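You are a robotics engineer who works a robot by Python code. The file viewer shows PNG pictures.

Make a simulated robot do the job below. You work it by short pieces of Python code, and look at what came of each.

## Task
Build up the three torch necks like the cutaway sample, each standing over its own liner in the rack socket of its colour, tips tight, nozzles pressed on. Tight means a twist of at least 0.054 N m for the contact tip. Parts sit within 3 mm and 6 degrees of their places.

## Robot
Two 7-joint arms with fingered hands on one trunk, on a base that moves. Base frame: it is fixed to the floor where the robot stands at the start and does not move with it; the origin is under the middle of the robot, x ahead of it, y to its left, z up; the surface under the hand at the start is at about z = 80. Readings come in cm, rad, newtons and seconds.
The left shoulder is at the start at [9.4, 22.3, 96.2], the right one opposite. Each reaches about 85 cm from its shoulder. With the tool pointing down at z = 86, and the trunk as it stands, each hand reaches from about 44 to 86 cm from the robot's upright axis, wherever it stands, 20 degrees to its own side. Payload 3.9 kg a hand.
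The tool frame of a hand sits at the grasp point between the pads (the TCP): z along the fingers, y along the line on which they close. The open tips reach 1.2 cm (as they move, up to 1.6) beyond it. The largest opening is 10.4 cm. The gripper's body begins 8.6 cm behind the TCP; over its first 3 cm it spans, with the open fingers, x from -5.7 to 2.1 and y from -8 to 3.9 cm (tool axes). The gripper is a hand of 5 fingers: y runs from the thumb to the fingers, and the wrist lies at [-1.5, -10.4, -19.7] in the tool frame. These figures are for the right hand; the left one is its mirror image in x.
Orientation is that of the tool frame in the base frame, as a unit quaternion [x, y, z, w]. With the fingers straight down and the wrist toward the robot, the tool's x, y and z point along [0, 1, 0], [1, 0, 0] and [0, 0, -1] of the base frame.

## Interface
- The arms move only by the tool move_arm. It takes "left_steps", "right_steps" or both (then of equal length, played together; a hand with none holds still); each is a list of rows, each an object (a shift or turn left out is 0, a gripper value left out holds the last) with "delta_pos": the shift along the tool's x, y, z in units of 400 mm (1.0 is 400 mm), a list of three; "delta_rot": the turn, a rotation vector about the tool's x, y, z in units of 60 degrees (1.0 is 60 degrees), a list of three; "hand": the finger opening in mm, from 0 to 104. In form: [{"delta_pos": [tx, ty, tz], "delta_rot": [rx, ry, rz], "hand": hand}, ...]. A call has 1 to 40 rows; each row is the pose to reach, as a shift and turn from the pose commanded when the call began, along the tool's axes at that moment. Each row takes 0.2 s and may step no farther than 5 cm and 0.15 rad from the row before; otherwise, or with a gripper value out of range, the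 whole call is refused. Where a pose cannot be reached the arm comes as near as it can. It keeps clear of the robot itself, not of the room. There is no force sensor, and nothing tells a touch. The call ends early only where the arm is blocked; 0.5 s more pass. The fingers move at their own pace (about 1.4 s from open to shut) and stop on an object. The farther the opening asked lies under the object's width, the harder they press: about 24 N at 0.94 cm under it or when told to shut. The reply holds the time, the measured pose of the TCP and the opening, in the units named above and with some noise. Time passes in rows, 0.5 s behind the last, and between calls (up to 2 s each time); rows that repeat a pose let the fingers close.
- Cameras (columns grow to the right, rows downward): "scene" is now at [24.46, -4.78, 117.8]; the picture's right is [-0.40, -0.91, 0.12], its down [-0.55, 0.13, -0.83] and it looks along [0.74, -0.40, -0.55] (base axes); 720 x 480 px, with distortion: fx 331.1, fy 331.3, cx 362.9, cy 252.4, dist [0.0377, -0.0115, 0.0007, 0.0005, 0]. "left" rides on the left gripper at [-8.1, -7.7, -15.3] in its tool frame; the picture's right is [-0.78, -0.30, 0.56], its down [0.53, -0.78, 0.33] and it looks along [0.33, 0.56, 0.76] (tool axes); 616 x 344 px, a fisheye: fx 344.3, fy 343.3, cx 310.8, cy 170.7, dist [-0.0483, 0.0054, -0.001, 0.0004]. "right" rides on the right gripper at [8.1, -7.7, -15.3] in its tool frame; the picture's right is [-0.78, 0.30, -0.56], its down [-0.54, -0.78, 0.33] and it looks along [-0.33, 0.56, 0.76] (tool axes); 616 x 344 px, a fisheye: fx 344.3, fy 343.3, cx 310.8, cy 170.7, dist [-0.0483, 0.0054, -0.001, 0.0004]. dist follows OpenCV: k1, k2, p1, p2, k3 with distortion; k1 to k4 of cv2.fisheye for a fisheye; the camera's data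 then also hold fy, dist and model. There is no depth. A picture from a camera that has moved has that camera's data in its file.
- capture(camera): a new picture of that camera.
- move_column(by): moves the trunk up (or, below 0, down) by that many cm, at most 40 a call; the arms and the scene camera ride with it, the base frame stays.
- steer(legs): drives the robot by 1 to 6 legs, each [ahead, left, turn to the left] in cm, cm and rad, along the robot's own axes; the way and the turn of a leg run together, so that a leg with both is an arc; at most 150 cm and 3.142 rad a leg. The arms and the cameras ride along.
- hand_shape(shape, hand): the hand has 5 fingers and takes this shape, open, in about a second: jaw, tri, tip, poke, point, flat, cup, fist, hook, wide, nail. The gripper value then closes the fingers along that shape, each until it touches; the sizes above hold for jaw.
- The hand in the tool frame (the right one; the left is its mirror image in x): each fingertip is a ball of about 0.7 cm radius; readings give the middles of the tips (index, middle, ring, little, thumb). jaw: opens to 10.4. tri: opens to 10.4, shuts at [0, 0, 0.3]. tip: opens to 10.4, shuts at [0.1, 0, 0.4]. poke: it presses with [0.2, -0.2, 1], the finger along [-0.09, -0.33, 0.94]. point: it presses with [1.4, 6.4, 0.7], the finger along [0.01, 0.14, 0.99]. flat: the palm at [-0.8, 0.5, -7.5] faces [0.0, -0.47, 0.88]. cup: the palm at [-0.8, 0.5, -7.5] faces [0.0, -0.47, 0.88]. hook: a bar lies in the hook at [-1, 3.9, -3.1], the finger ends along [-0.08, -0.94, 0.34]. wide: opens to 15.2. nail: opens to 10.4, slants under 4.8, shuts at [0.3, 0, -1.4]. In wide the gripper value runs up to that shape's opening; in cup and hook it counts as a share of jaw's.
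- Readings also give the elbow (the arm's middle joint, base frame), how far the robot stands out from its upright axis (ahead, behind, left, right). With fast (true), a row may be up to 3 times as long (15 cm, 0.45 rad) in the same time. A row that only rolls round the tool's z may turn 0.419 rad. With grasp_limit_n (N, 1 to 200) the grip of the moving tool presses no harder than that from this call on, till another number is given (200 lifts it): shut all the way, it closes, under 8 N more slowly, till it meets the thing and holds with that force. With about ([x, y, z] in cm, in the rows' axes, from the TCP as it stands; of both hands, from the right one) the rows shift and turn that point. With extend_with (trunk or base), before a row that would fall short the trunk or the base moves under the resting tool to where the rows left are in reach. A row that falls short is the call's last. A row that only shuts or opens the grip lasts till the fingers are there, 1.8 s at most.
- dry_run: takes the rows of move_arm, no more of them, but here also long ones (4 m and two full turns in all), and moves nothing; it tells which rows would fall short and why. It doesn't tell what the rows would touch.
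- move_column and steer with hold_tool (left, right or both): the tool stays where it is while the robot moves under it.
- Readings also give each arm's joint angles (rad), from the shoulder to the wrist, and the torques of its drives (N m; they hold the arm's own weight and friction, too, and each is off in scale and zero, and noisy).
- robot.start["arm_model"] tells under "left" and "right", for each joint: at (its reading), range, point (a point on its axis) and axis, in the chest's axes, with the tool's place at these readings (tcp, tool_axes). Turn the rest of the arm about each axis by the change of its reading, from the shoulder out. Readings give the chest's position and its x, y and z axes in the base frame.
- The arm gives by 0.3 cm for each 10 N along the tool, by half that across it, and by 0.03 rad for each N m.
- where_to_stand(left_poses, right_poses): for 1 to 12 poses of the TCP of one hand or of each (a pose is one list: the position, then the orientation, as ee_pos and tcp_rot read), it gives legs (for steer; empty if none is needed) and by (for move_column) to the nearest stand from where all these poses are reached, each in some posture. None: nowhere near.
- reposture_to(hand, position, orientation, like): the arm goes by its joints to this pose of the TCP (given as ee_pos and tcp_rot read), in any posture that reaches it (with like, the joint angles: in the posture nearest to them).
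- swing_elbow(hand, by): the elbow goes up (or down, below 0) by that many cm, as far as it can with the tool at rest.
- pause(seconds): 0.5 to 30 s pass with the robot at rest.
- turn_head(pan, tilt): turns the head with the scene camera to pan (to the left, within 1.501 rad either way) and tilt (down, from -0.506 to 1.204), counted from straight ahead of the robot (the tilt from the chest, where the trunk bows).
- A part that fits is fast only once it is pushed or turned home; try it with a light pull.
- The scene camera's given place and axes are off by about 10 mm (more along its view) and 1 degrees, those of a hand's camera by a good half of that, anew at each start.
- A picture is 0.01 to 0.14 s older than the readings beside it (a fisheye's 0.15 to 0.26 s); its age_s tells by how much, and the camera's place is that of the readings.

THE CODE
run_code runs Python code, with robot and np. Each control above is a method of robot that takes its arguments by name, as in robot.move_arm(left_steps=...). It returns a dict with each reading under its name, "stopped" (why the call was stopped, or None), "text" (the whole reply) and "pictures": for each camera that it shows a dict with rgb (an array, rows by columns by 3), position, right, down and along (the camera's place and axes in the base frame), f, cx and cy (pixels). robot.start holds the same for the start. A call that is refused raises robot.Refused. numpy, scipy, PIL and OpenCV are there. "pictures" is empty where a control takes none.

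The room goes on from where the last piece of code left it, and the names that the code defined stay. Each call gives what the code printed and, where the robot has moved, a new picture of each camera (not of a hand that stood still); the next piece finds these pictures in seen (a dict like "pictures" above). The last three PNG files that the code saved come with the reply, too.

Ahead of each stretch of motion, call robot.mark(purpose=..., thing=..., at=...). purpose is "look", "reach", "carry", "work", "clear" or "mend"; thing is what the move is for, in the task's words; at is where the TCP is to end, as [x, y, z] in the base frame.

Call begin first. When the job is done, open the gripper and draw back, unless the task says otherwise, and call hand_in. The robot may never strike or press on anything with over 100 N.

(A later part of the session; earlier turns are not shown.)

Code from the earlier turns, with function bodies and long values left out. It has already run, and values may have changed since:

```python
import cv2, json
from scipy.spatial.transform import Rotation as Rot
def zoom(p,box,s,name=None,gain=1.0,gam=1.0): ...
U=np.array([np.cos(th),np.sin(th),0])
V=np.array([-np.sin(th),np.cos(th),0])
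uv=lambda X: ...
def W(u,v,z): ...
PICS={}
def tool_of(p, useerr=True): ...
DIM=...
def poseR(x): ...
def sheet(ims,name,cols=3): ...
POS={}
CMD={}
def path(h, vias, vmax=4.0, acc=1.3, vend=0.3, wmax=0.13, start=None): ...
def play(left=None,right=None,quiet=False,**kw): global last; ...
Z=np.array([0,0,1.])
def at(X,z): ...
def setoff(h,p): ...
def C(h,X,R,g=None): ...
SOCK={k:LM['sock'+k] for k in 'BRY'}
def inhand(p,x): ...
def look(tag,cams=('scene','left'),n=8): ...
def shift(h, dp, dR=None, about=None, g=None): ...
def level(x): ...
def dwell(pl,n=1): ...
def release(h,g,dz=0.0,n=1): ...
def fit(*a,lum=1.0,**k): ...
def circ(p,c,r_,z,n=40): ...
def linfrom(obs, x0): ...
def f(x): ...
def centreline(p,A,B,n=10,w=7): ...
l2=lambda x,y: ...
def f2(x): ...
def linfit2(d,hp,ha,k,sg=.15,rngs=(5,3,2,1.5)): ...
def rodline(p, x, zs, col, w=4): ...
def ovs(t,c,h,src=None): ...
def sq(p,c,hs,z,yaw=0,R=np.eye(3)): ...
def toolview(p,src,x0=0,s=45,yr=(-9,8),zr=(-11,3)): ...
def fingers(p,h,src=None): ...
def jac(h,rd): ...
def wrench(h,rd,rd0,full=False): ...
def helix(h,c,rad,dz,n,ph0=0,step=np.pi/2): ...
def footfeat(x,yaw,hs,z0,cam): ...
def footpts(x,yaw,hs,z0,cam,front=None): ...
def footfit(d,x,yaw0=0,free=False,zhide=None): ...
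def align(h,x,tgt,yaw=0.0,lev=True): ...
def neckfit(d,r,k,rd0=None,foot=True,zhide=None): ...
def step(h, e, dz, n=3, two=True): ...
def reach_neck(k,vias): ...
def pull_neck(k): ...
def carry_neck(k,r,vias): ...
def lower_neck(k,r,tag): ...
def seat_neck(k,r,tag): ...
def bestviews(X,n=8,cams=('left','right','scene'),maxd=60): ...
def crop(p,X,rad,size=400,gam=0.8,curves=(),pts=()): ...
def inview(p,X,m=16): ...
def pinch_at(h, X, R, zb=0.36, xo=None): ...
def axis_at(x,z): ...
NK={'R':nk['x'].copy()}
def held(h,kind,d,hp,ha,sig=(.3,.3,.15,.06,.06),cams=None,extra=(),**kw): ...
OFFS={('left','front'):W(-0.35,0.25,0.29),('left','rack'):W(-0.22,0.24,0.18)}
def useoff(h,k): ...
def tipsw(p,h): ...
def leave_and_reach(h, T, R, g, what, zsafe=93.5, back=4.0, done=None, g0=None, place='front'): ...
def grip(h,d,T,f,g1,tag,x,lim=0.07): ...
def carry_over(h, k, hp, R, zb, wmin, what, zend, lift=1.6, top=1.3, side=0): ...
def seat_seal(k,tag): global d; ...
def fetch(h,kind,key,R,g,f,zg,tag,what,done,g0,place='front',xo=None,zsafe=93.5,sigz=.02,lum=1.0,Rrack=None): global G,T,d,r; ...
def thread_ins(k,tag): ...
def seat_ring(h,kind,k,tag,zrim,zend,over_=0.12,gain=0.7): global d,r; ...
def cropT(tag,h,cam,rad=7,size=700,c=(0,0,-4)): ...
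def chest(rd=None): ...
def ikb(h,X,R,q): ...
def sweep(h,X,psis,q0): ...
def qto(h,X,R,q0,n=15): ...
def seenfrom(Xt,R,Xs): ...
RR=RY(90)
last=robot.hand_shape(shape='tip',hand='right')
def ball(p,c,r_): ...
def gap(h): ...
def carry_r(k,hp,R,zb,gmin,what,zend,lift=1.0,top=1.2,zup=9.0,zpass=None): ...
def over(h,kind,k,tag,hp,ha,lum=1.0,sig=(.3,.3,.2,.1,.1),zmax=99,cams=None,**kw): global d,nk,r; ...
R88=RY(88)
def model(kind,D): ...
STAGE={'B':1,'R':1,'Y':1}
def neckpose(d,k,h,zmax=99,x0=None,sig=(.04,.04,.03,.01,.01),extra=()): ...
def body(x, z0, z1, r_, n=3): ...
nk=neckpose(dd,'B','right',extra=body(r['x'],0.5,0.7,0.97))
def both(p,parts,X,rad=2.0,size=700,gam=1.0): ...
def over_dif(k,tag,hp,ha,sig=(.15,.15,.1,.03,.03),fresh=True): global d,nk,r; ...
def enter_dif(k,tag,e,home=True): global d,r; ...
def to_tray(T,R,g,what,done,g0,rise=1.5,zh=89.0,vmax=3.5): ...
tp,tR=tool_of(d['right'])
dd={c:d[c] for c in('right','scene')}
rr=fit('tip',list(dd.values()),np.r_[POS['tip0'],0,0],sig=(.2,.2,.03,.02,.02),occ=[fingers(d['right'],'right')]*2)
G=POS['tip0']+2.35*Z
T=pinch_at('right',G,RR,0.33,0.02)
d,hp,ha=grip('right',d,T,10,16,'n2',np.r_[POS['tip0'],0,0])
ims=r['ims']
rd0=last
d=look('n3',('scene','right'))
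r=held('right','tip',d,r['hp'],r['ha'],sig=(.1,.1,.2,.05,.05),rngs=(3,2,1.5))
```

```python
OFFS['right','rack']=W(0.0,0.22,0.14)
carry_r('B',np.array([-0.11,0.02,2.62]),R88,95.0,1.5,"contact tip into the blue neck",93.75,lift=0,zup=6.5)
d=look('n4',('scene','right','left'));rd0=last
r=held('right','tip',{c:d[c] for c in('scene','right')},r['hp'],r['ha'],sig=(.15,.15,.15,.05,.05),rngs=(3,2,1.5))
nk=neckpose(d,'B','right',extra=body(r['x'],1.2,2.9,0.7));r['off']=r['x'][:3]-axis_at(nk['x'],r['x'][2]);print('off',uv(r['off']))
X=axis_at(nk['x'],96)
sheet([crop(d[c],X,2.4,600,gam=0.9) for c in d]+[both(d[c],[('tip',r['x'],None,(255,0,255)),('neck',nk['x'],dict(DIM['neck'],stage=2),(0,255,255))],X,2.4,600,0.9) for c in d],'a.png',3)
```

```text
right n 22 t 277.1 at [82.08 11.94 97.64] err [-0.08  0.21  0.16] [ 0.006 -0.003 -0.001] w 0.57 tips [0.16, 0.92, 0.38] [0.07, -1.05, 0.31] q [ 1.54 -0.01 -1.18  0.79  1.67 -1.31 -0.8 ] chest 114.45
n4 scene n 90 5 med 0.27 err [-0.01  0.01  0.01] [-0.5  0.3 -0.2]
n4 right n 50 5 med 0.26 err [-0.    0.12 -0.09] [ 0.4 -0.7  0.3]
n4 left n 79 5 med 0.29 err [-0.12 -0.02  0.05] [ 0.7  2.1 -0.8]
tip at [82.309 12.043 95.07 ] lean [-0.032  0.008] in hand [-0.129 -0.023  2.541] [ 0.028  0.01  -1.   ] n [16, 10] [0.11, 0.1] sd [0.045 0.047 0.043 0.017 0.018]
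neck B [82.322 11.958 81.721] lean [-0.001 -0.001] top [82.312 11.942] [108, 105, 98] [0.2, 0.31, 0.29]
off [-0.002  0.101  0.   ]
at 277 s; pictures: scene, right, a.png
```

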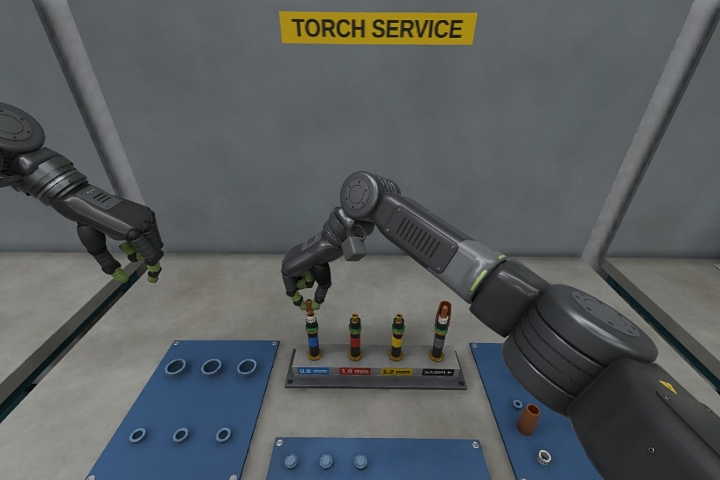

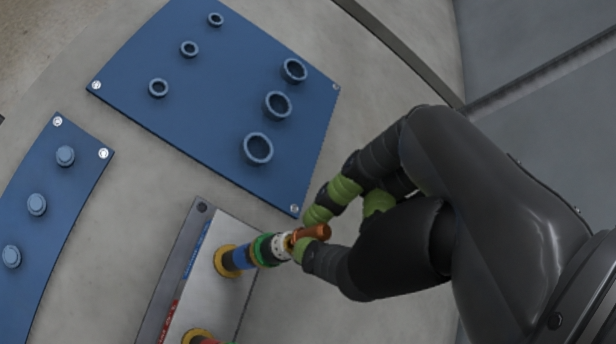

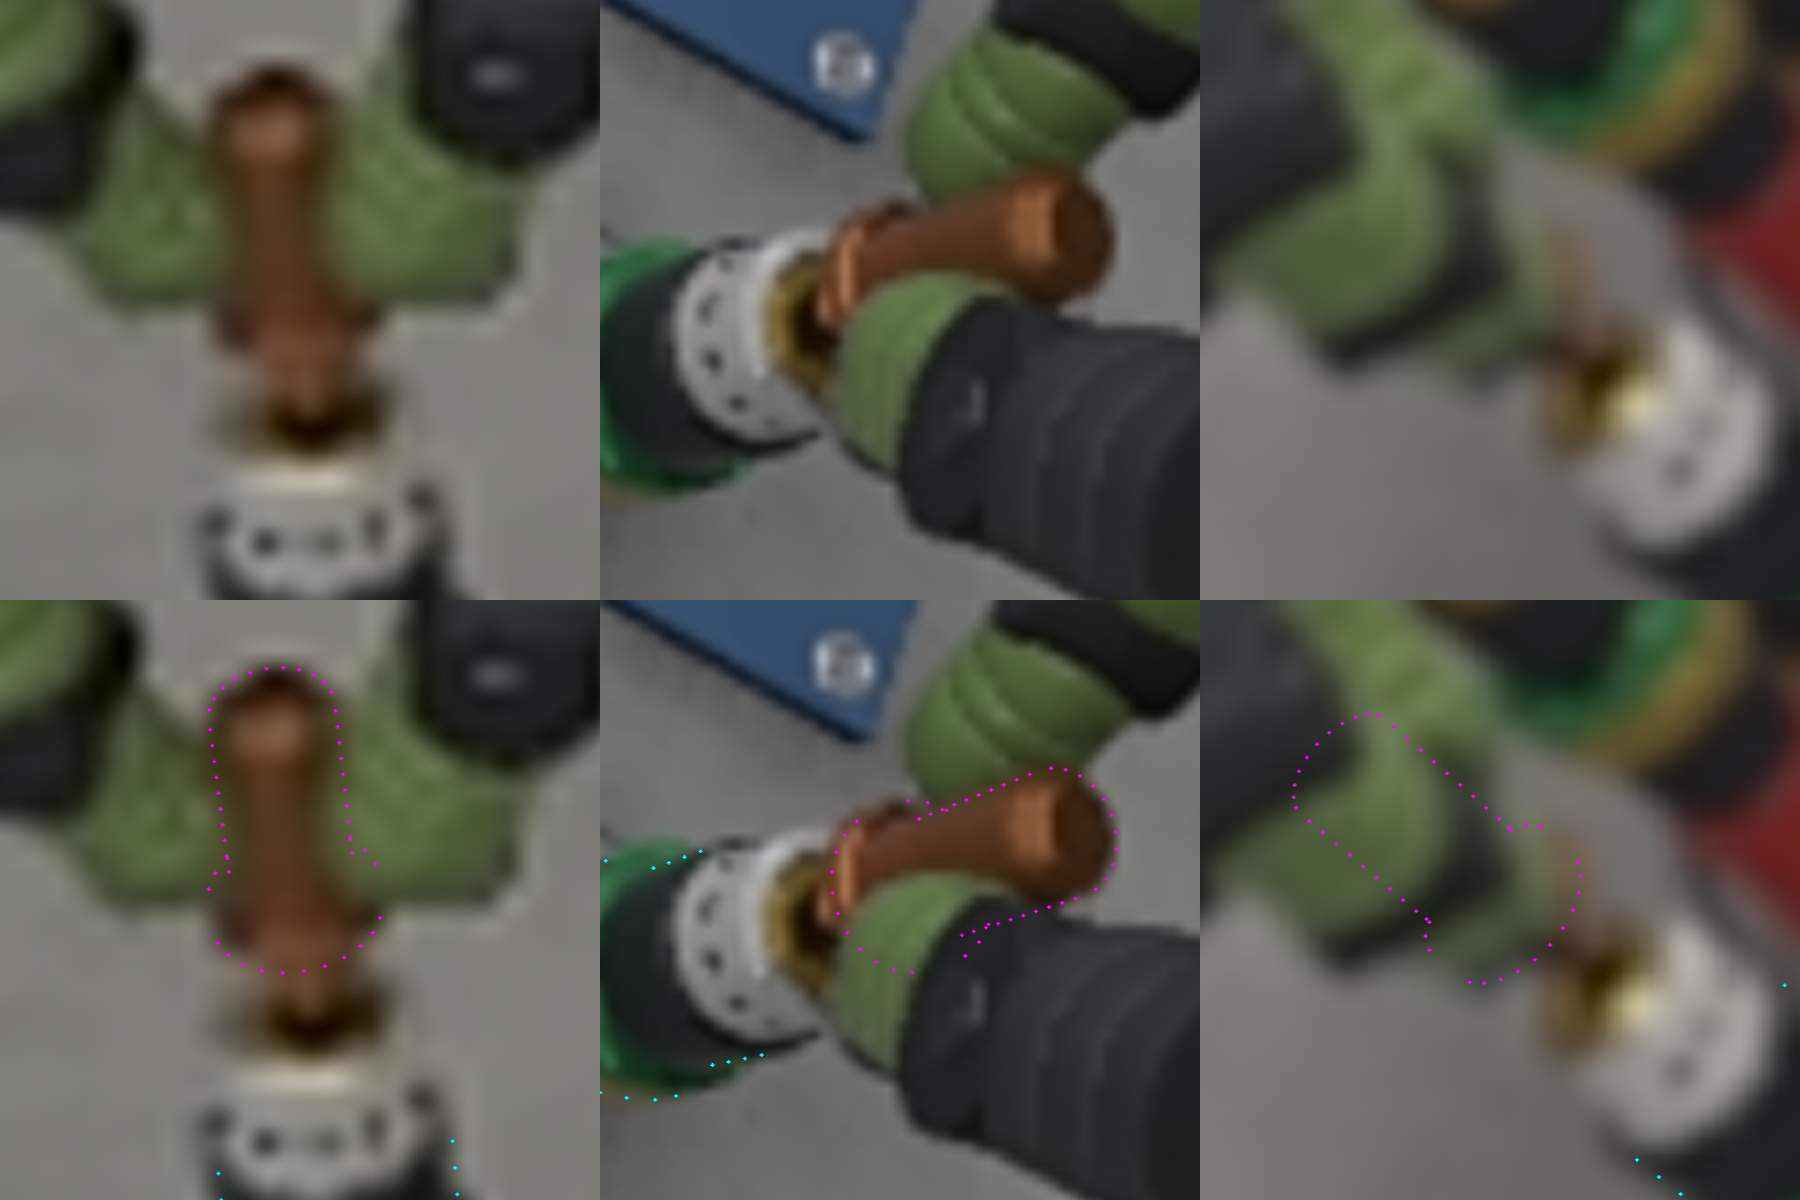

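```python
_model_prev4=model
def model(kind,D):
    g=type('D',(),D)
    if kind=='top':   # origin: middle of the stud's top, with the diffuser round it
        prof=np.array([(0,-3),(0.955,-3),(0.955,g.zd),(g.ro,g.zd),(g.ro,g.zt-.13),(g.rl,g.zt-.13),(g.rl,g.zt),(g.ri,g.zt),(g.ri,0),(g.rh,0),(g.rh,-1),(0,-1)])
        return prof,[(0.955,g.zd-1.0,0.955,g.zd-.15,4)],[(g.ro+.002,g.zd+.002,'n'),(g.ri-.002,g.zt+.002,'a'),(g.rh-.002,0.002,'a')]
    if kind=='tip':
        prof=np.array([(0,g.zb),(g.rs,g.zb),(g.rs,g.zs),(g.rf,g.zs),(g.rf,g.zf),(g.r,g.zf),(g.r,g.h),(g.rt,g.ht),(0,g.ht)])
        sil=[(g.r,g.zf+.25,g.r,g.h-.1,10),(g.rf,g.zs+.08,g.rf,g.zf-.08,2)];cir=[(g.r,g.h,'f'),(g.rf,g.zf,'f'),(g.rf,g.zs,'n')]
        if D.get('stub'): sil+=[(g.rs,g.zb+.05,g.rs,g.zs-.3,3)];cir+=[(g.rs,g.zb,'n')]
        return prof,sil,cir
    return _model_prev4(kind,D)
DIM['top']=dict(zd=-1.18,zt=0.02,ro=0.81,rl=0.87,ri=0.6,rh=0.33)
DIM['tip'].update(zb=0.25,rs=0.27,stub=0)
vs=[PICS['m5b']['right'],PICS['n1']['scene'],PICS['n2']['scene'],PICS['n3']['scene']]
for v_ in vs[:2]:
    rr=fit('top',[v_],np.r_[axis_at(NK['B'],94.7),0,0],sig=(.06,.06,.06,.001,.001),free=('ri','rh','zd','zt'),occ=[fingers(PICS['m5b']['right'],'right')] if v_ is vs[0] else None,rngs=(2,1.5,1.2));print(uv(rr['x'][:3]),rr['D'],rr['n'],rr['med']);ims=(ims if v_ is not vs[0] else [])+rr['ims']
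rr=fit('tip',[PICS['n1']['right'],PICS['n1']['scene']],np.r_[POS['tip0'],0,0],sig=(.2,.2,.02,.02,.02),free=('r','rf','zs','zf','h'),occ=[fingers(PICS['n1']['right'],'right')]*2,rngs=(2,1.5,1.2));print(uv(rr['x'][:3]),rr['x'][3:],rr['D'],rr['n'],rr['med'])
sheet(ims+rr['ims'],'a.png',2)
```

```text
[82.299 12.005 94.738] {'zd': -1.086, 'zt': -0.041, 'ro': 0.81, 'rl': 0.87, 'ri': 0.57, 'rh': 0.331} [34] [0.21]
[82.347 11.992 94.785] {'zd': -1.168, 'zt': 0.006, 'ro': 0.81, 'rl': 0.87, 'ri': 0.49, 'rh': 0.486} [63] [0.12]
[ 74.27  -25.562  80.482] [0.008 0.001] {'rs': 0.27, 'zs': 1.118, 'rf': 0.691, 'zf': 1.216, 'r': 0.493, 'h': 3.132, 'rt': 0.3, 'ht': 3.3, 'zb': 0.25, 'stub': 0} [41, 42] [0.17, 0.1]
at 277 s; pictures: a.png
```

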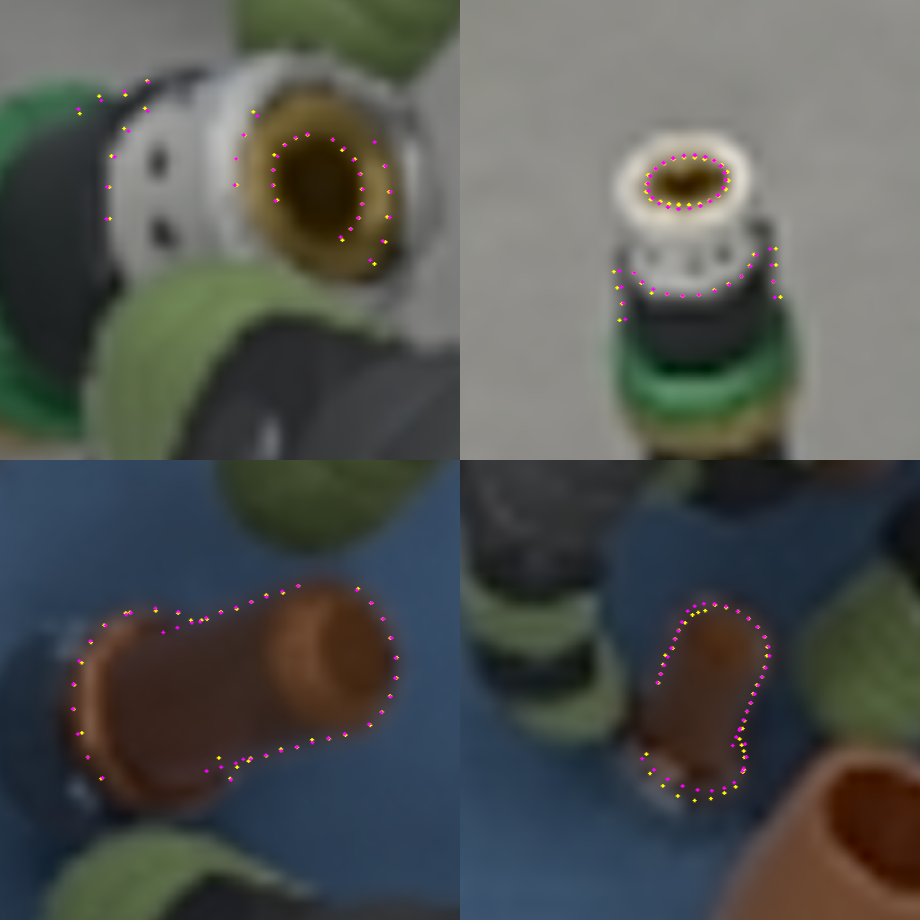

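```python
DIM['tip'].update(zs=1.07,zf=1.22,rf=0.69,r=0.493,zb=0.25,rs=0.26)
DIM['top'].update(zd=-1.14,zt=0.0,ri=0.57,rh=0.33)
_model_prev5=model
def model(kind,D):
    prof,sil,cir=_model_prev5(kind,D)
    if kind=='top' and D.get('low'): cir=[cir[0],(0.52,0.01,'a')]
    return prof,sil,cir
def tie(d,x,occ,show=None):
    # move each camera so that it sees the stud's top where x has it
    out={};ims=[]
    for c,p in d.items():
        rr=fit('top',[p],x,sig=(.08,.08,.08,.001,.001),occ=[occ],rngs=(2,1.5,1.2),D=dict(DIM['top'],low=c!='right'));dl=rr['x'][:3]-x[:3]
        q=dict(p);q['err']=p['err'].copy();q['err'][:3]-=dl;out[c]=q;ims+=rr['ims'];print('tie',c,uv(dl),rr['n'],rr['med'])
    return out,ims
def thin(oc,f): return [(A,B,r_*f) for A,B,r_ in oc]
def over_tip(k,tag,hp,ha,fresh=True,sig=(.12,.12,.12,.04,.04),stub=1,free=()):
    global d,r,nk
    d=look(tag,('scene','right')) if fresh else {c:PICS[tag][c] for c in('scene','right')}
    tp,tR=tool_of(d['right']);a=tR@ha;x0=np.r_[tp+tR@hp,-a[1],a[0]];bd=body(x0,1.3,2.9,0.72)+body(x0,0.4,1.2,0.33)
    nk=neckpose(d,k,'right',extra=bd);xt=np.r_[axis_at(nk['x'],94.72),nk['x'][3:]]
    dt,ims=tie(d,xt,thin(fingers(d['right'],'right'),0.9)+bd)
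    r=fit('tip',list(dt.values()),x0,sig=sig,occ=[thin(fingers(d['right'],'right'),0.85)]*2,rngs=(3,2,1.5,1.2),D=dict(DIM['tip'],stub=stub),free=free,zmin=max(-9,94.85-x0[2]))
    r['hp'],r['ha']=inhand(d['right'],r['x']);b=r['x'][:3]+poseR(r['x'])[:,2]*DIM['tip']['zb'];r['off']=b-axis_at(nk['x'],b[2])
    print('tip',uv(r['x'][:3]),'lean',uv(poseR(r['x'])[:,2])[:2],'hand',r['hp'],r['ha'],r['n'],r['med'],r['sd'],{k_:r['D'][k_] for k_ in free},'\noff',uv(r['off'])[:2],'F',wrench('right',last,rd0))
    sheet(r['ims']+ims,'a.png',2)
over_tip('B','n4',np.array([-0.11,0.0,2.58]),np.array([0.025,0.02,-1]),fresh=False,free=('zb','rs'))
```

```text
neck B [82.33  11.965 81.729] lean [-0.004 -0.003] top [82.282 11.922] [108, 104] [0.2, 0.24]
tie scene [0.058 0.026 0.075] [37] [0.2]
tie right [0.019 0.023 0.04 ] [39] [0.21]
tip [82.294 12.037 94.93 ] lean [-0.017  0.015] hand [-0.114 -0.03   2.681] [ 0.013  0.018 -1.   ] [37, 27] [0.18, 0.21] [0.024 0.012 0.032 0.006 0.011] {'zb': 0.063, 'rs': 0.155} 
off [0.01 0.12] F [0. 0. 0.]
at 277 s; pictures: a.png
```

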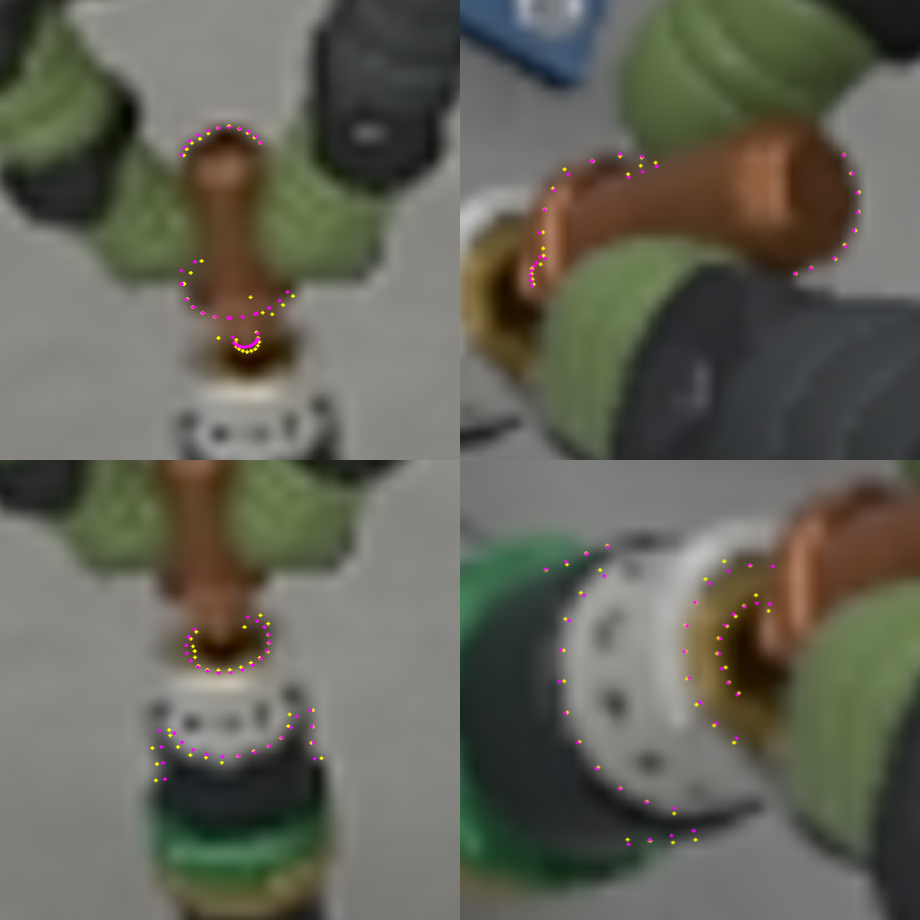

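```python
DIM['tip'].update(zb=0.12,rs=0.22)
NK['B']=nk['x'].copy();e=W(0.01,-0.10,0)
play(right=dwell([shift('right',e*0.9-0.05*Z),shift('right',e-0.15*Z),shift('right',e-0.4*Z),shift('right',e-0.68*Z)],2))
over_tip('B','n5',r['hp'],r['ha'],stub=0)
```

```text
right n 6 t 278.4 at [82.1  11.92 97.12] err [-0.07  0.28  0.32] [ 0.008 -0.004 -0.001] w 0.63 tips [0.16, 0.92, 0.38] [0.14, -1.0, 0.32] q [ 1.53 -0.01 -1.18  0.8   1.67 -1.3  -0.8 ] chest 114.54
n5 scene n 93 5 med 0.25 err [-0.01 -0.01  0.02] [-0.3  0.2 -0.4]
n5 right n 49 5 med 0.28 err [-0.05  0.07  0.06] [ 1.  -0.7  0.6]
neck B [82.333 11.957 81.712] lean [-0.003 -0.002] top [82.295 11.936] [108, 104] [0.2, 0.3]
tie scene [0.03  0.051 0.048] [33] [0.22]
tie right [0.021 0.012 0.033] [22] [0.27]
tip [81.972 11.716 94.594] lean [0.047 0.07 ] hand [ 0.079 -0.136  2.638] [-0.051  0.077 -0.996] [24, 22] [0.11, 0.14] [0.03  0.016 0.034 0.007 0.012] {} 
off [-0.318 -0.212] F [-0.319  0.251 -5.215]
at 278 s; pictures: scene, right, a.png
```

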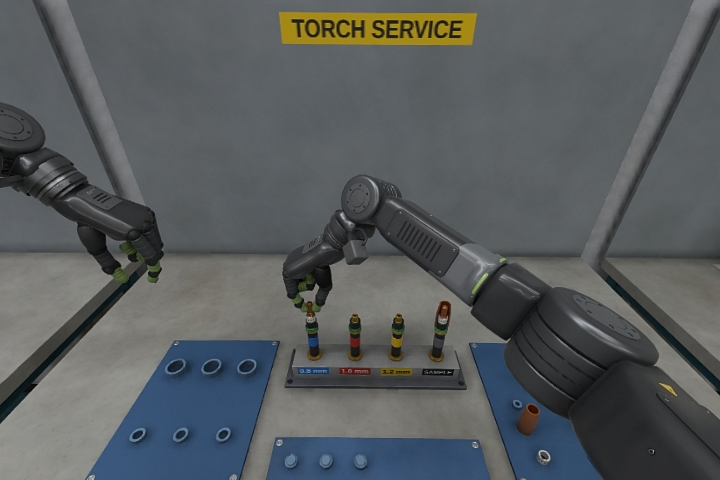

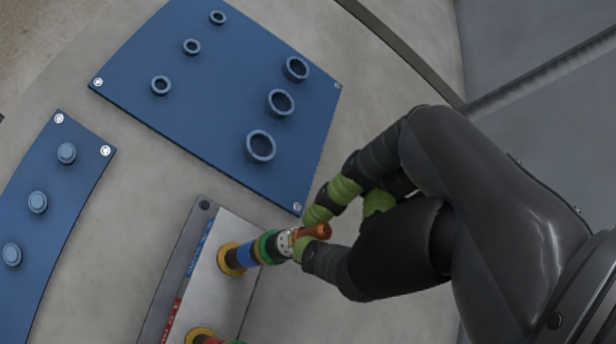

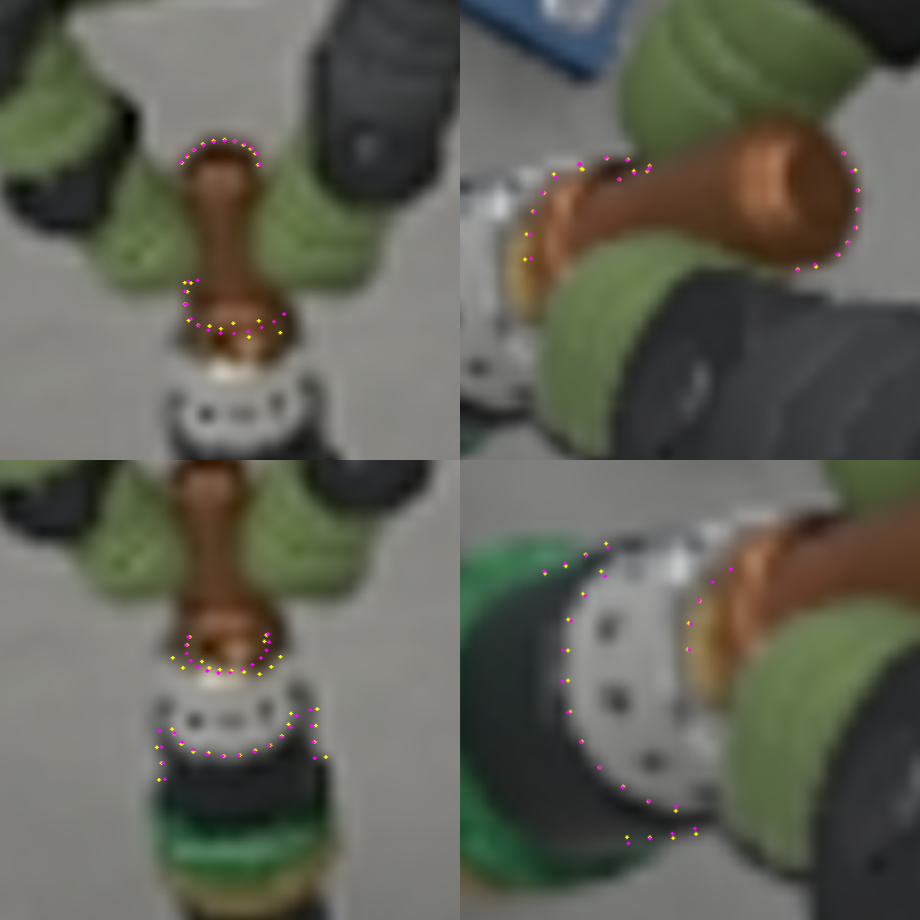

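```python
dl=look('n5',('scene','right','left'),n=12);d=dl
X=axis_at(NK['B'],94.9)
def ringpts(p,k,rads=(0.33,0.577),z=94.72): return [(circ(p,axis_at(NK[k],z),r_,z,24),(0,255,255)) for r_ in rads]
ims=[crop(PICS[t][c],X,1.5,600,gam=0.8,pts=ringpts(PICS[t][c],'B')) for t in('n4','n5') for c in('scene','right','left')]
sheet(ims,'a.png',3)
a=zoom(PICS['n4']['right'],(280,205,345,265),10,gam=0.8);b=zoom(PICS['n5']['right'],(280,205,345,265),10,gam=0.8);sheet([a,b],'b.png',2)
```

```text
n5 scene n 89 5 med 0.24 err [-0.01 -0.    0.01] [-0.3  0.2 -0.4]
n5 right n 48 5 med 0.28 err [-0.04  0.07  0.06] [ 1.1 -0.6  0.6]
n5 left n 79 5 med 0.29 err [-0.14 -0.04  0.08] [ 0.7  1.9 -0.8]
at 278 s; pictures: a.png, b.png
```

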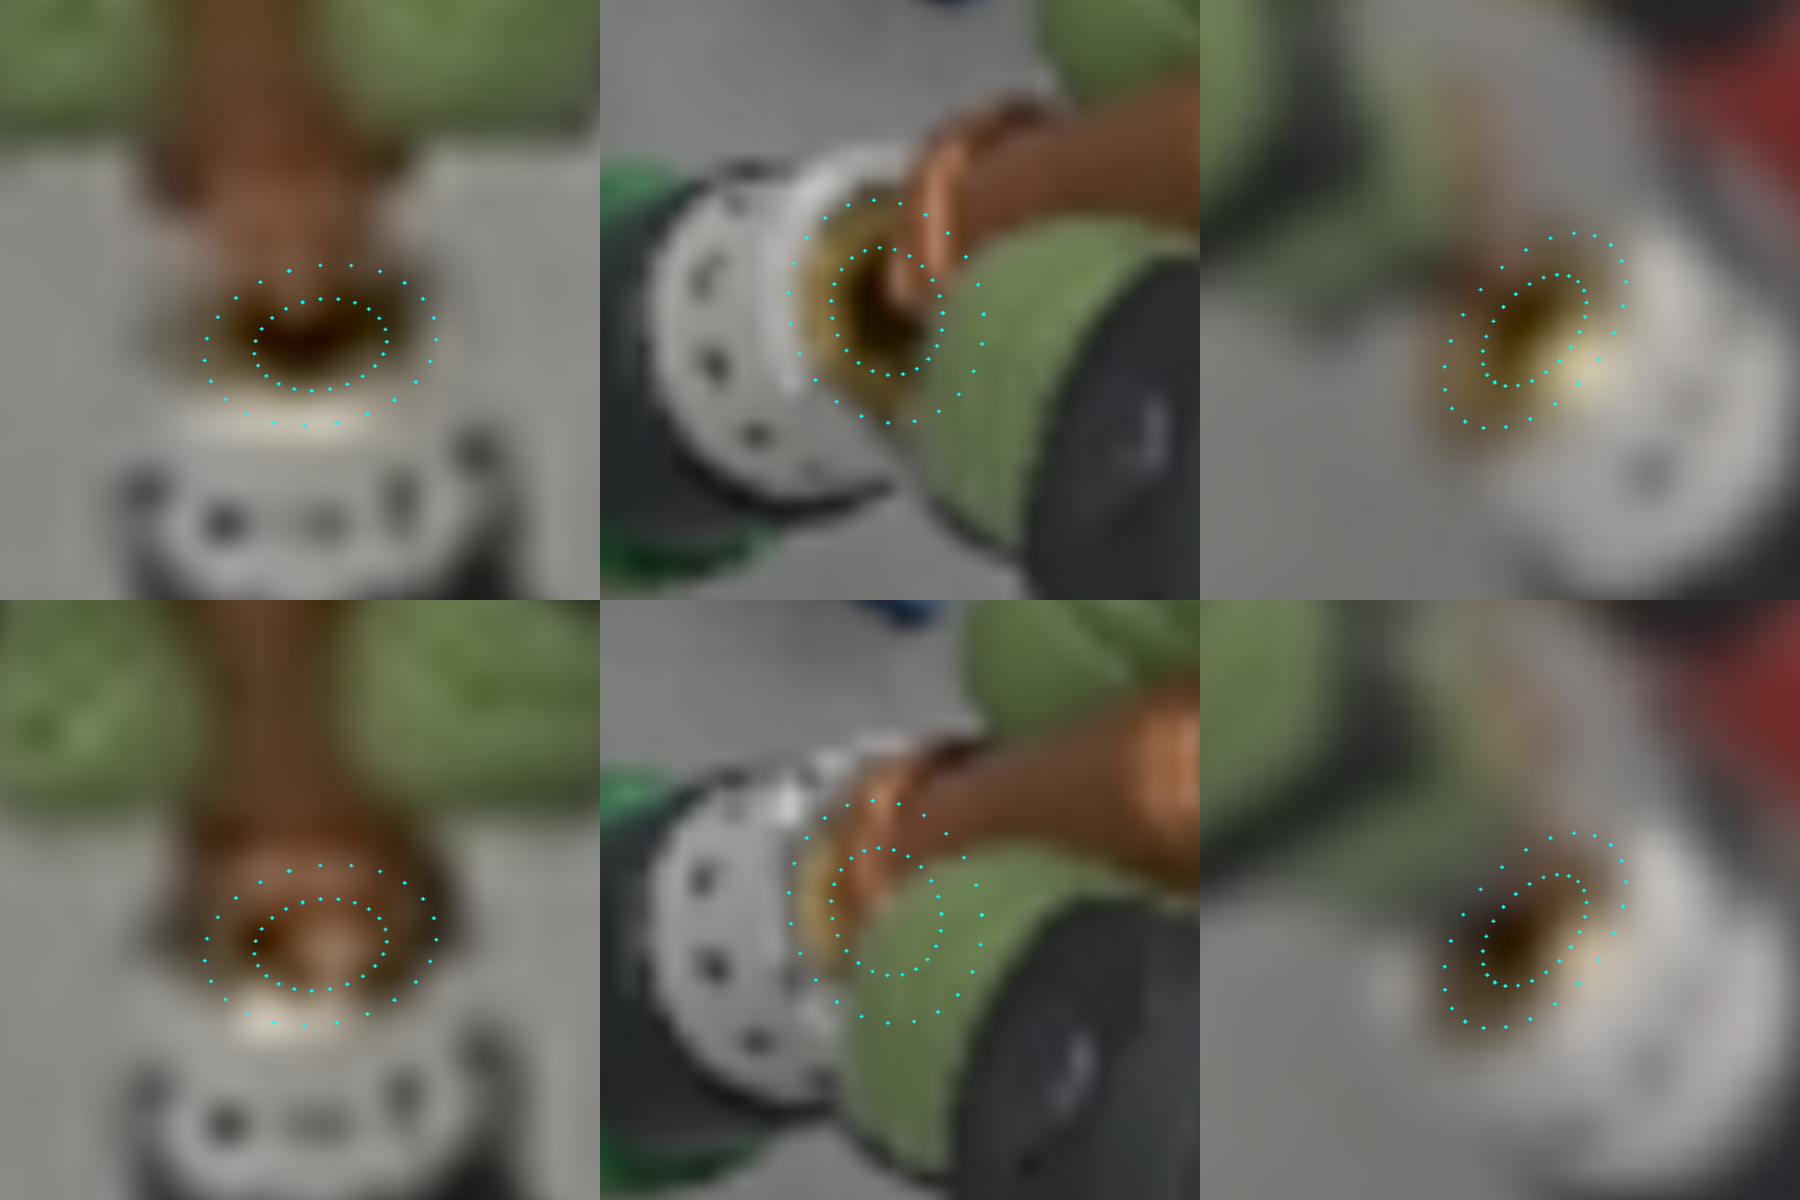

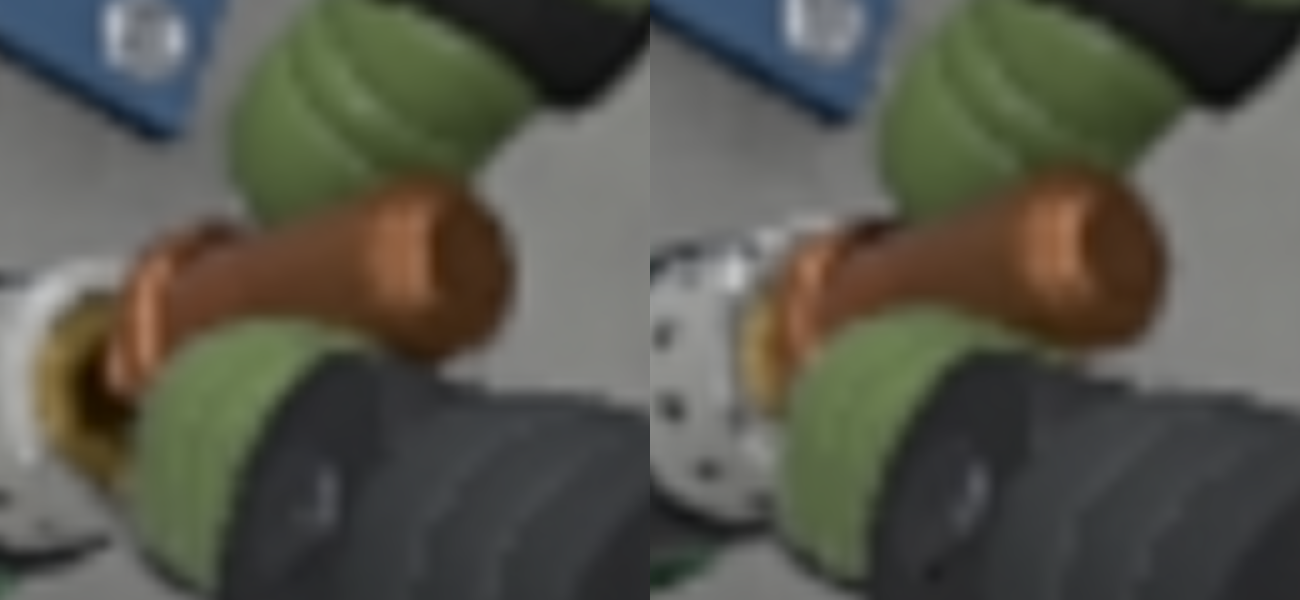

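```python
robot.mark(purpose="work",thing="screw the contact tip into the blue neck",at=list(at(SOCK['B'],96.6)))
def psi_of(R): y=R[:,1];return np.degrees(np.arctan2(y@V,y@U))
def twist(h,deg,dz=0.0,e=np.zeros(3),w=0.12,pin=(-0.05,0.02),g=None,start=None,ease=True):
    p0,R0=start or CMD[h];c=p0+R0@np.array([pin[0],pin[1],0]);a=np.radians(deg);n=int(np.ceil(abs(a)/w))+(1 if ease else 0)
    wt=np.ones(n)
    if ease and n>2: wt[0]=wt[-1]=0.5
    f=np.cumsum(wt)/wt.sum();out=[]
    for q in f:
        dR=Rot.from_euler('z',a*q).as_matrix();out.append((c+dR@(p0-c)+q*(e-dz*Z),dR@R0,g))
    return out
play(right=dwell(twist('right',-45,dz=-0.03,e=W(0,0.03,0),w=0.1),2))
d=look('n6',('scene','right','left'));tp,tR=tool_of(d['right']);print('tcp',uv(tp),'off',uv(tp-CMD['right'][0]),psi_of(tR),wrench('right',last,rd0,True)[:3]);print(uv(tool_of(PICS['n5']['right'])[0]))
nk=neckpose(d,'B','right',extra=body(np.r_[axis_at(NK['B'],94.5),0,0],1.3,2.9,0.72))
sheet([crop(d[c],X+0.8*Z,2.2,600,gam=0.8,pts=ringpts(d[c],'B')) for c in d],'a.png',3)
sheet([b,zoom(d['right'],(280,205,345,265),10,gam=0.8)],'b.png',2)
```

```text
right n 11 t 280.7 at [82.07 12.03 96.93] err [-0.1   0.33  0.1 ] [ 0.003 -0.001  0.003] w 0.53 tips [0.1, 0.9, 0.44] [0.16, -1.09, 0.41] q [ 1.57  0.13 -1.39  1.25  1.22 -1.11  0.39] chest 114.56
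n6 scene n 87 5 med 0.26 err [ 0.   -0.01  0.01] [-0.3  0.3 -0.3]
n6 right n 40 3 med 0.36 err [ 0.02  0.06 -0.05] [1.  0.6 2.3]
n6 left n 79 5 med 0.29 err [-0.11 -0.01  0.01] [ 0.4  2.1 -1. ]
tcp [82.081 11.976 96.967] off [-0.097  0.273  0.137] 43.302843229267594 (array([3.792, 0.113, 1.417]), array([8.109, 3.983, 2.517]), array([-0.895,  0.959,  0.08 ]))
[82.041 11.832 97.234]
neck B [82.326 11.933 81.756] lean [-0.02   0.002] top [82.07  11.955] [109, 100, 100] [0.19, 0.3, 0.25]
at 281 s; pictures: scene, right, a.png, b.png
```

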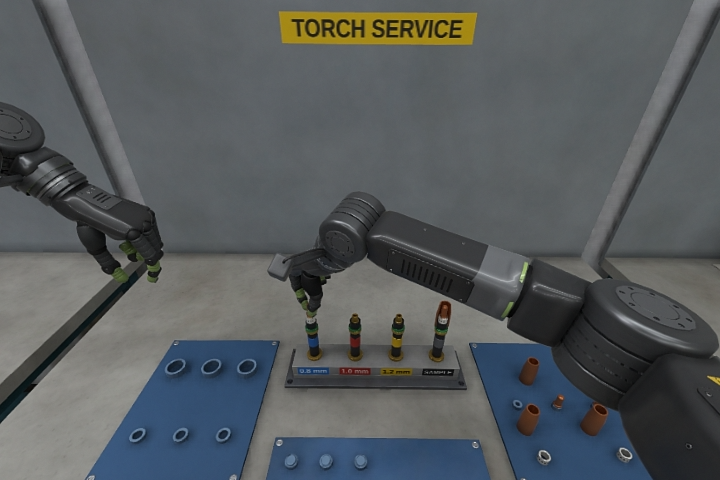

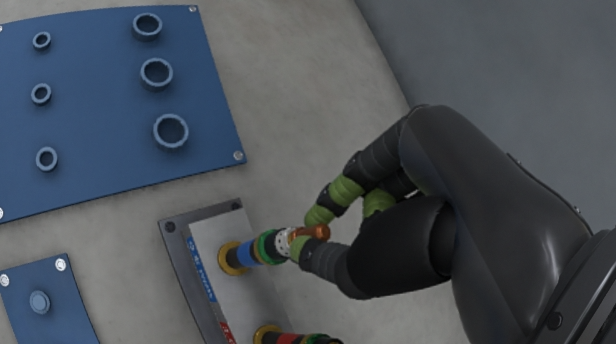

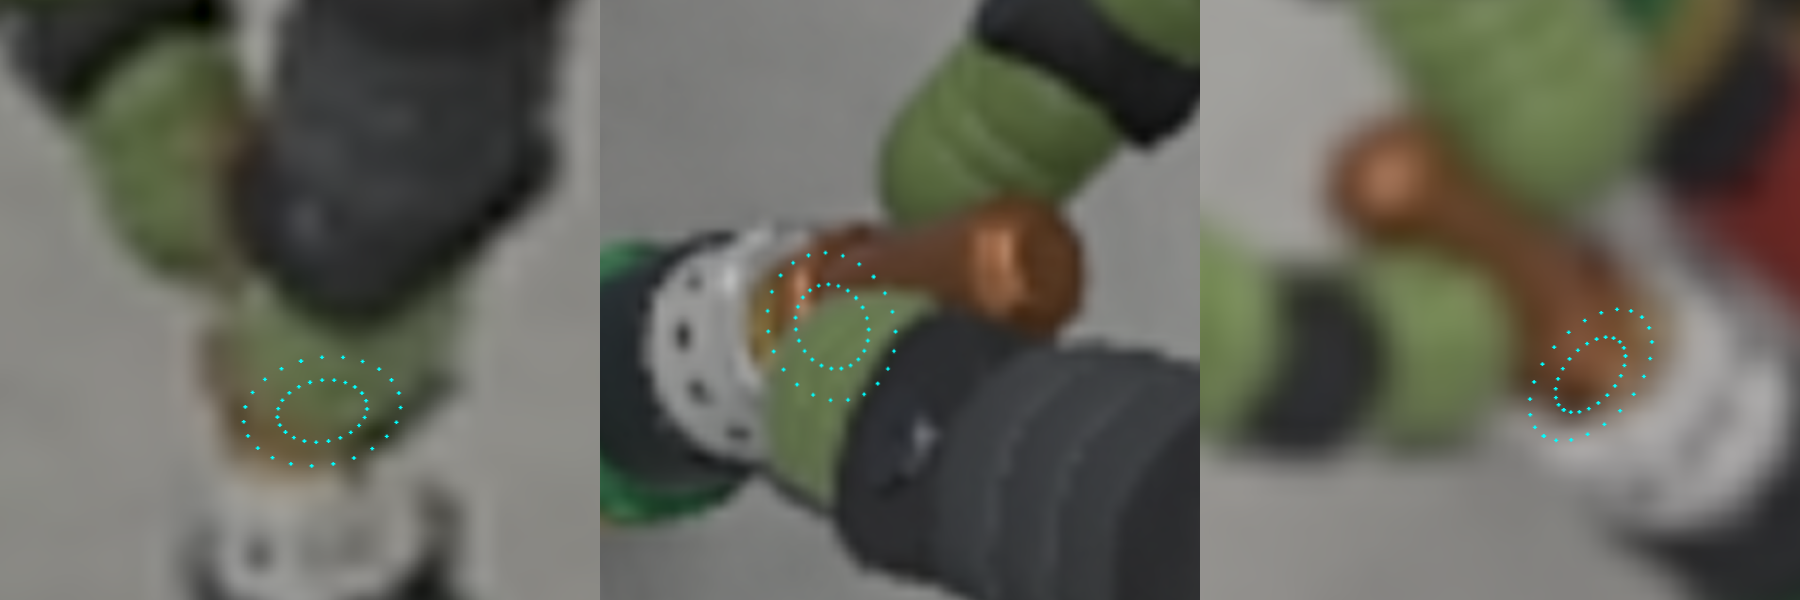

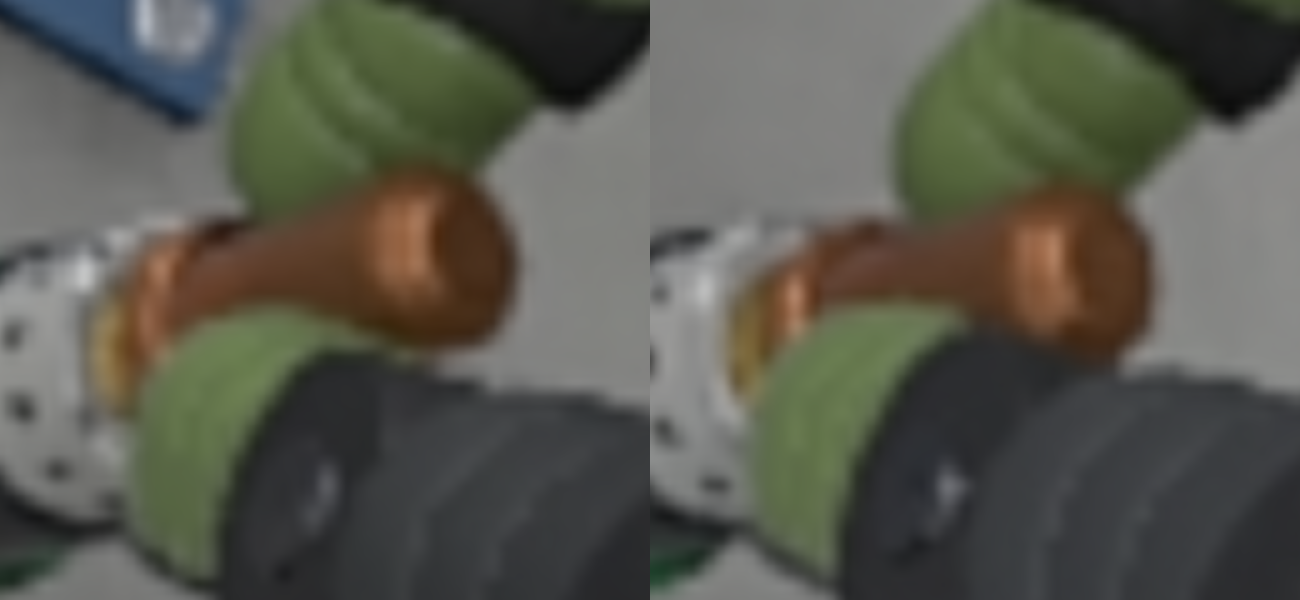

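```python
def tipfit(d,k,z0,cams=None,sigz=0.3,show='a.png',f=0.9,hand=True,x=None):
    # the tip on the neck's axis: only its height is really free
    x=nk['x'] if x is None else x
    vs=[d[c] for c in(cams or d)];x0=np.r_[axis_at(x,z0),x[3:]];oc=thin(fingers(d['right'],'right'),f) if hand else []
    rr=fit('tip',vs,x0,sig=(.03,.03,sigz,.015,.015),occ=[oc]*len(vs),rngs=(3,2,1.5,1.2),zmin=1.15,D=dict(DIM['tip'],stub=0))
    print('tip',uv(rr['x'][:3]),'lean',uv(poseR(rr['x'])[:,2])[:2],'top z %.2f'%(rr['x'][2]+3.3),rr['n'],rr['med'],rr['sd'][2].round(3))
    if show: sheet(rr['ims'],show,len(vs))
    return rr
rr=tipfit(d,'B',94.3,cams=('right','left'));print(inhand(d['right'],rr['x']))
xs=np.r_[at(SOCK['S'],93.7),0,0]
vs=[PICS['m1']['right'],PICS['n1']['right'],PICS['n1']['scene'],PICS['m0']['scene']]
rs=fit('tip',vs,xs,sig=(.03,.03,.3,.005,.005),rngs=(3,2,1.5,1.2),zmin=1.0);print('sample',uv(rs['x'][:3]),rs['n'],rs['med']);sheet(rs['ims'],'b.png',4)
```

```text
tip [82.106 11.939 94.342] lean [-0.01  -0.005] top z 97.64 [13, 11] [0.18, 0.19] 0.019
(array([-0.044, -0.011,  2.625]), array([ 0.004, -0.009, -1.   ]))
sample [ 82.319 -12.049  93.821] [34, 34, 52, 47] [0.15, 0.2, 0.3, 0.2]
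at 281 s; pictures: a.png, b.png
```

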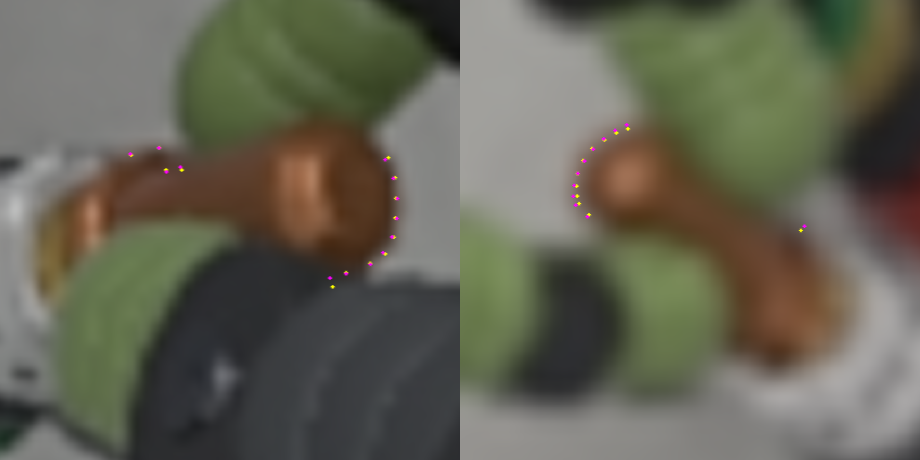

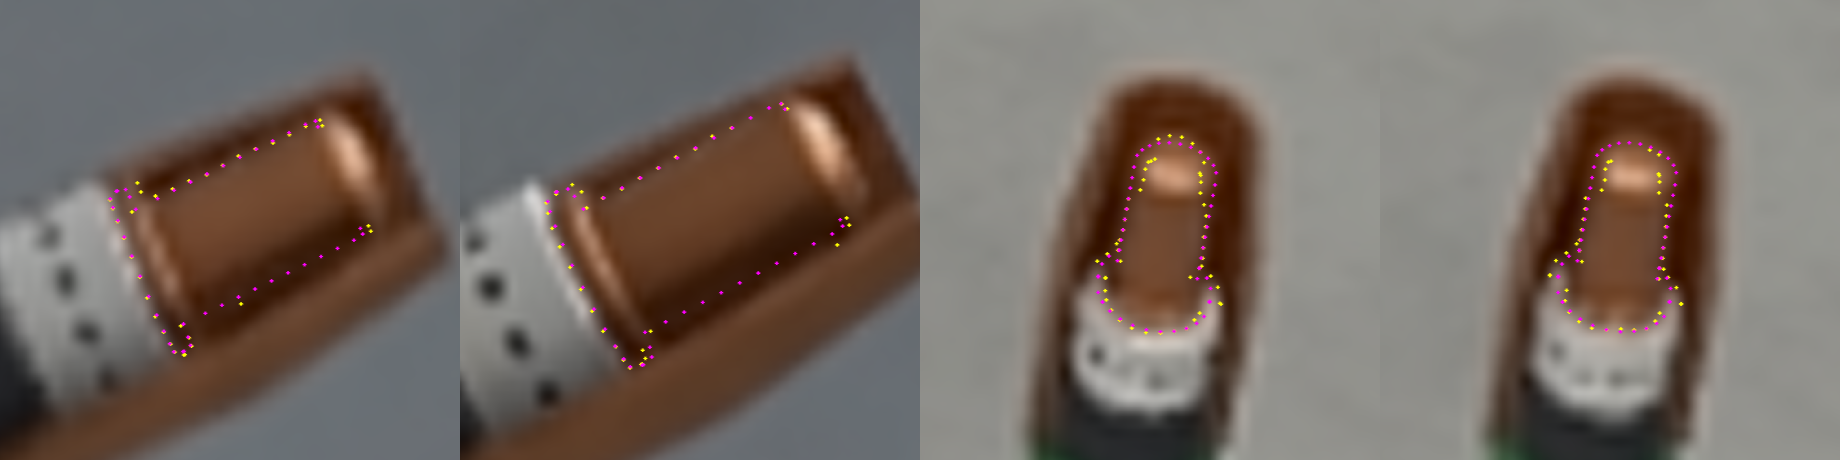

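```python
v=shift('right',W(0.2,-0.02,-0.15))
play(right=dwell([v]+twist('right',-66,dz=0.15,w=0.12,start=v[:2]),2))
def state(tag,k,z0,cams=('right','left'),hand=True):
    global d,nk,rr,tp,tR
    d=look(tag,('scene','right','left'));tp,tR=tool_of(d['right']);print('tcp',uv(tp),'off',uv(tp-CMD['right'][0]),'psi %.1f'%psi_of(tR))
    nk=neckpose(d,k,'right',extra=body(np.r_[axis_at(NK[k],z0),0,0],1.3,2.9,0.72));rr=tipfit(d,k,z0,cams=cams,show=None,hand=hand);print('in hand',inhand(d['right'],rr['x'])[0])
    X=axis_at(nk['x'],95.6)
    sheet([crop(d[c],X,2.4,460,gam=0.8) for c in d]+rr['ims'][:2]+[cv2.resize(zoom(d['right'],(280,205,345,270),7,gam=0.8),(460,460))],'a.png',3)
state('n7','B',94.15)
```

```text
right n 14 t 283.6 at [82.28 11.95 96.78] err [-0.15  0.23  0.25] [-0.001 -0.003  0.001] w 0.52 tips [0.1, 0.9, 0.44] [0.01, -1.04, 0.24] q [ 1.64 -0.15 -1.48  1.06  0.88 -1.66  1.56] chest 114.32
n7 scene n 78 4 med 0.20 err [-0. -0.  0.] [-0.3  0.  -0.3]
n7 right n 13 1 med 0.51 err [0.   0.18 0.08] [ 0.7 -0.1  1.2]
n7 left n 78 5 med 0.28 err [-0.12  0.03  0.02] [ 0.5  1.9 -0.8]
tcp [82.236 11.969 96.903] off [-0.193  0.255  0.373] psi -22.8
neck B [82.331 11.964 81.753] lean [-0.011 -0.005] top [82.187 11.896] [108, 100, 102] [0.11, 0.2, 0.22]
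tip [82.19  11.876 94.342] lean [-0.003 -0.024] top z 97.64 [11, 9] [0.12, 0.11] 0.031
in hand [-0.108 -0.014  2.561]
at 284 s; pictures: scene, right, a.png
```

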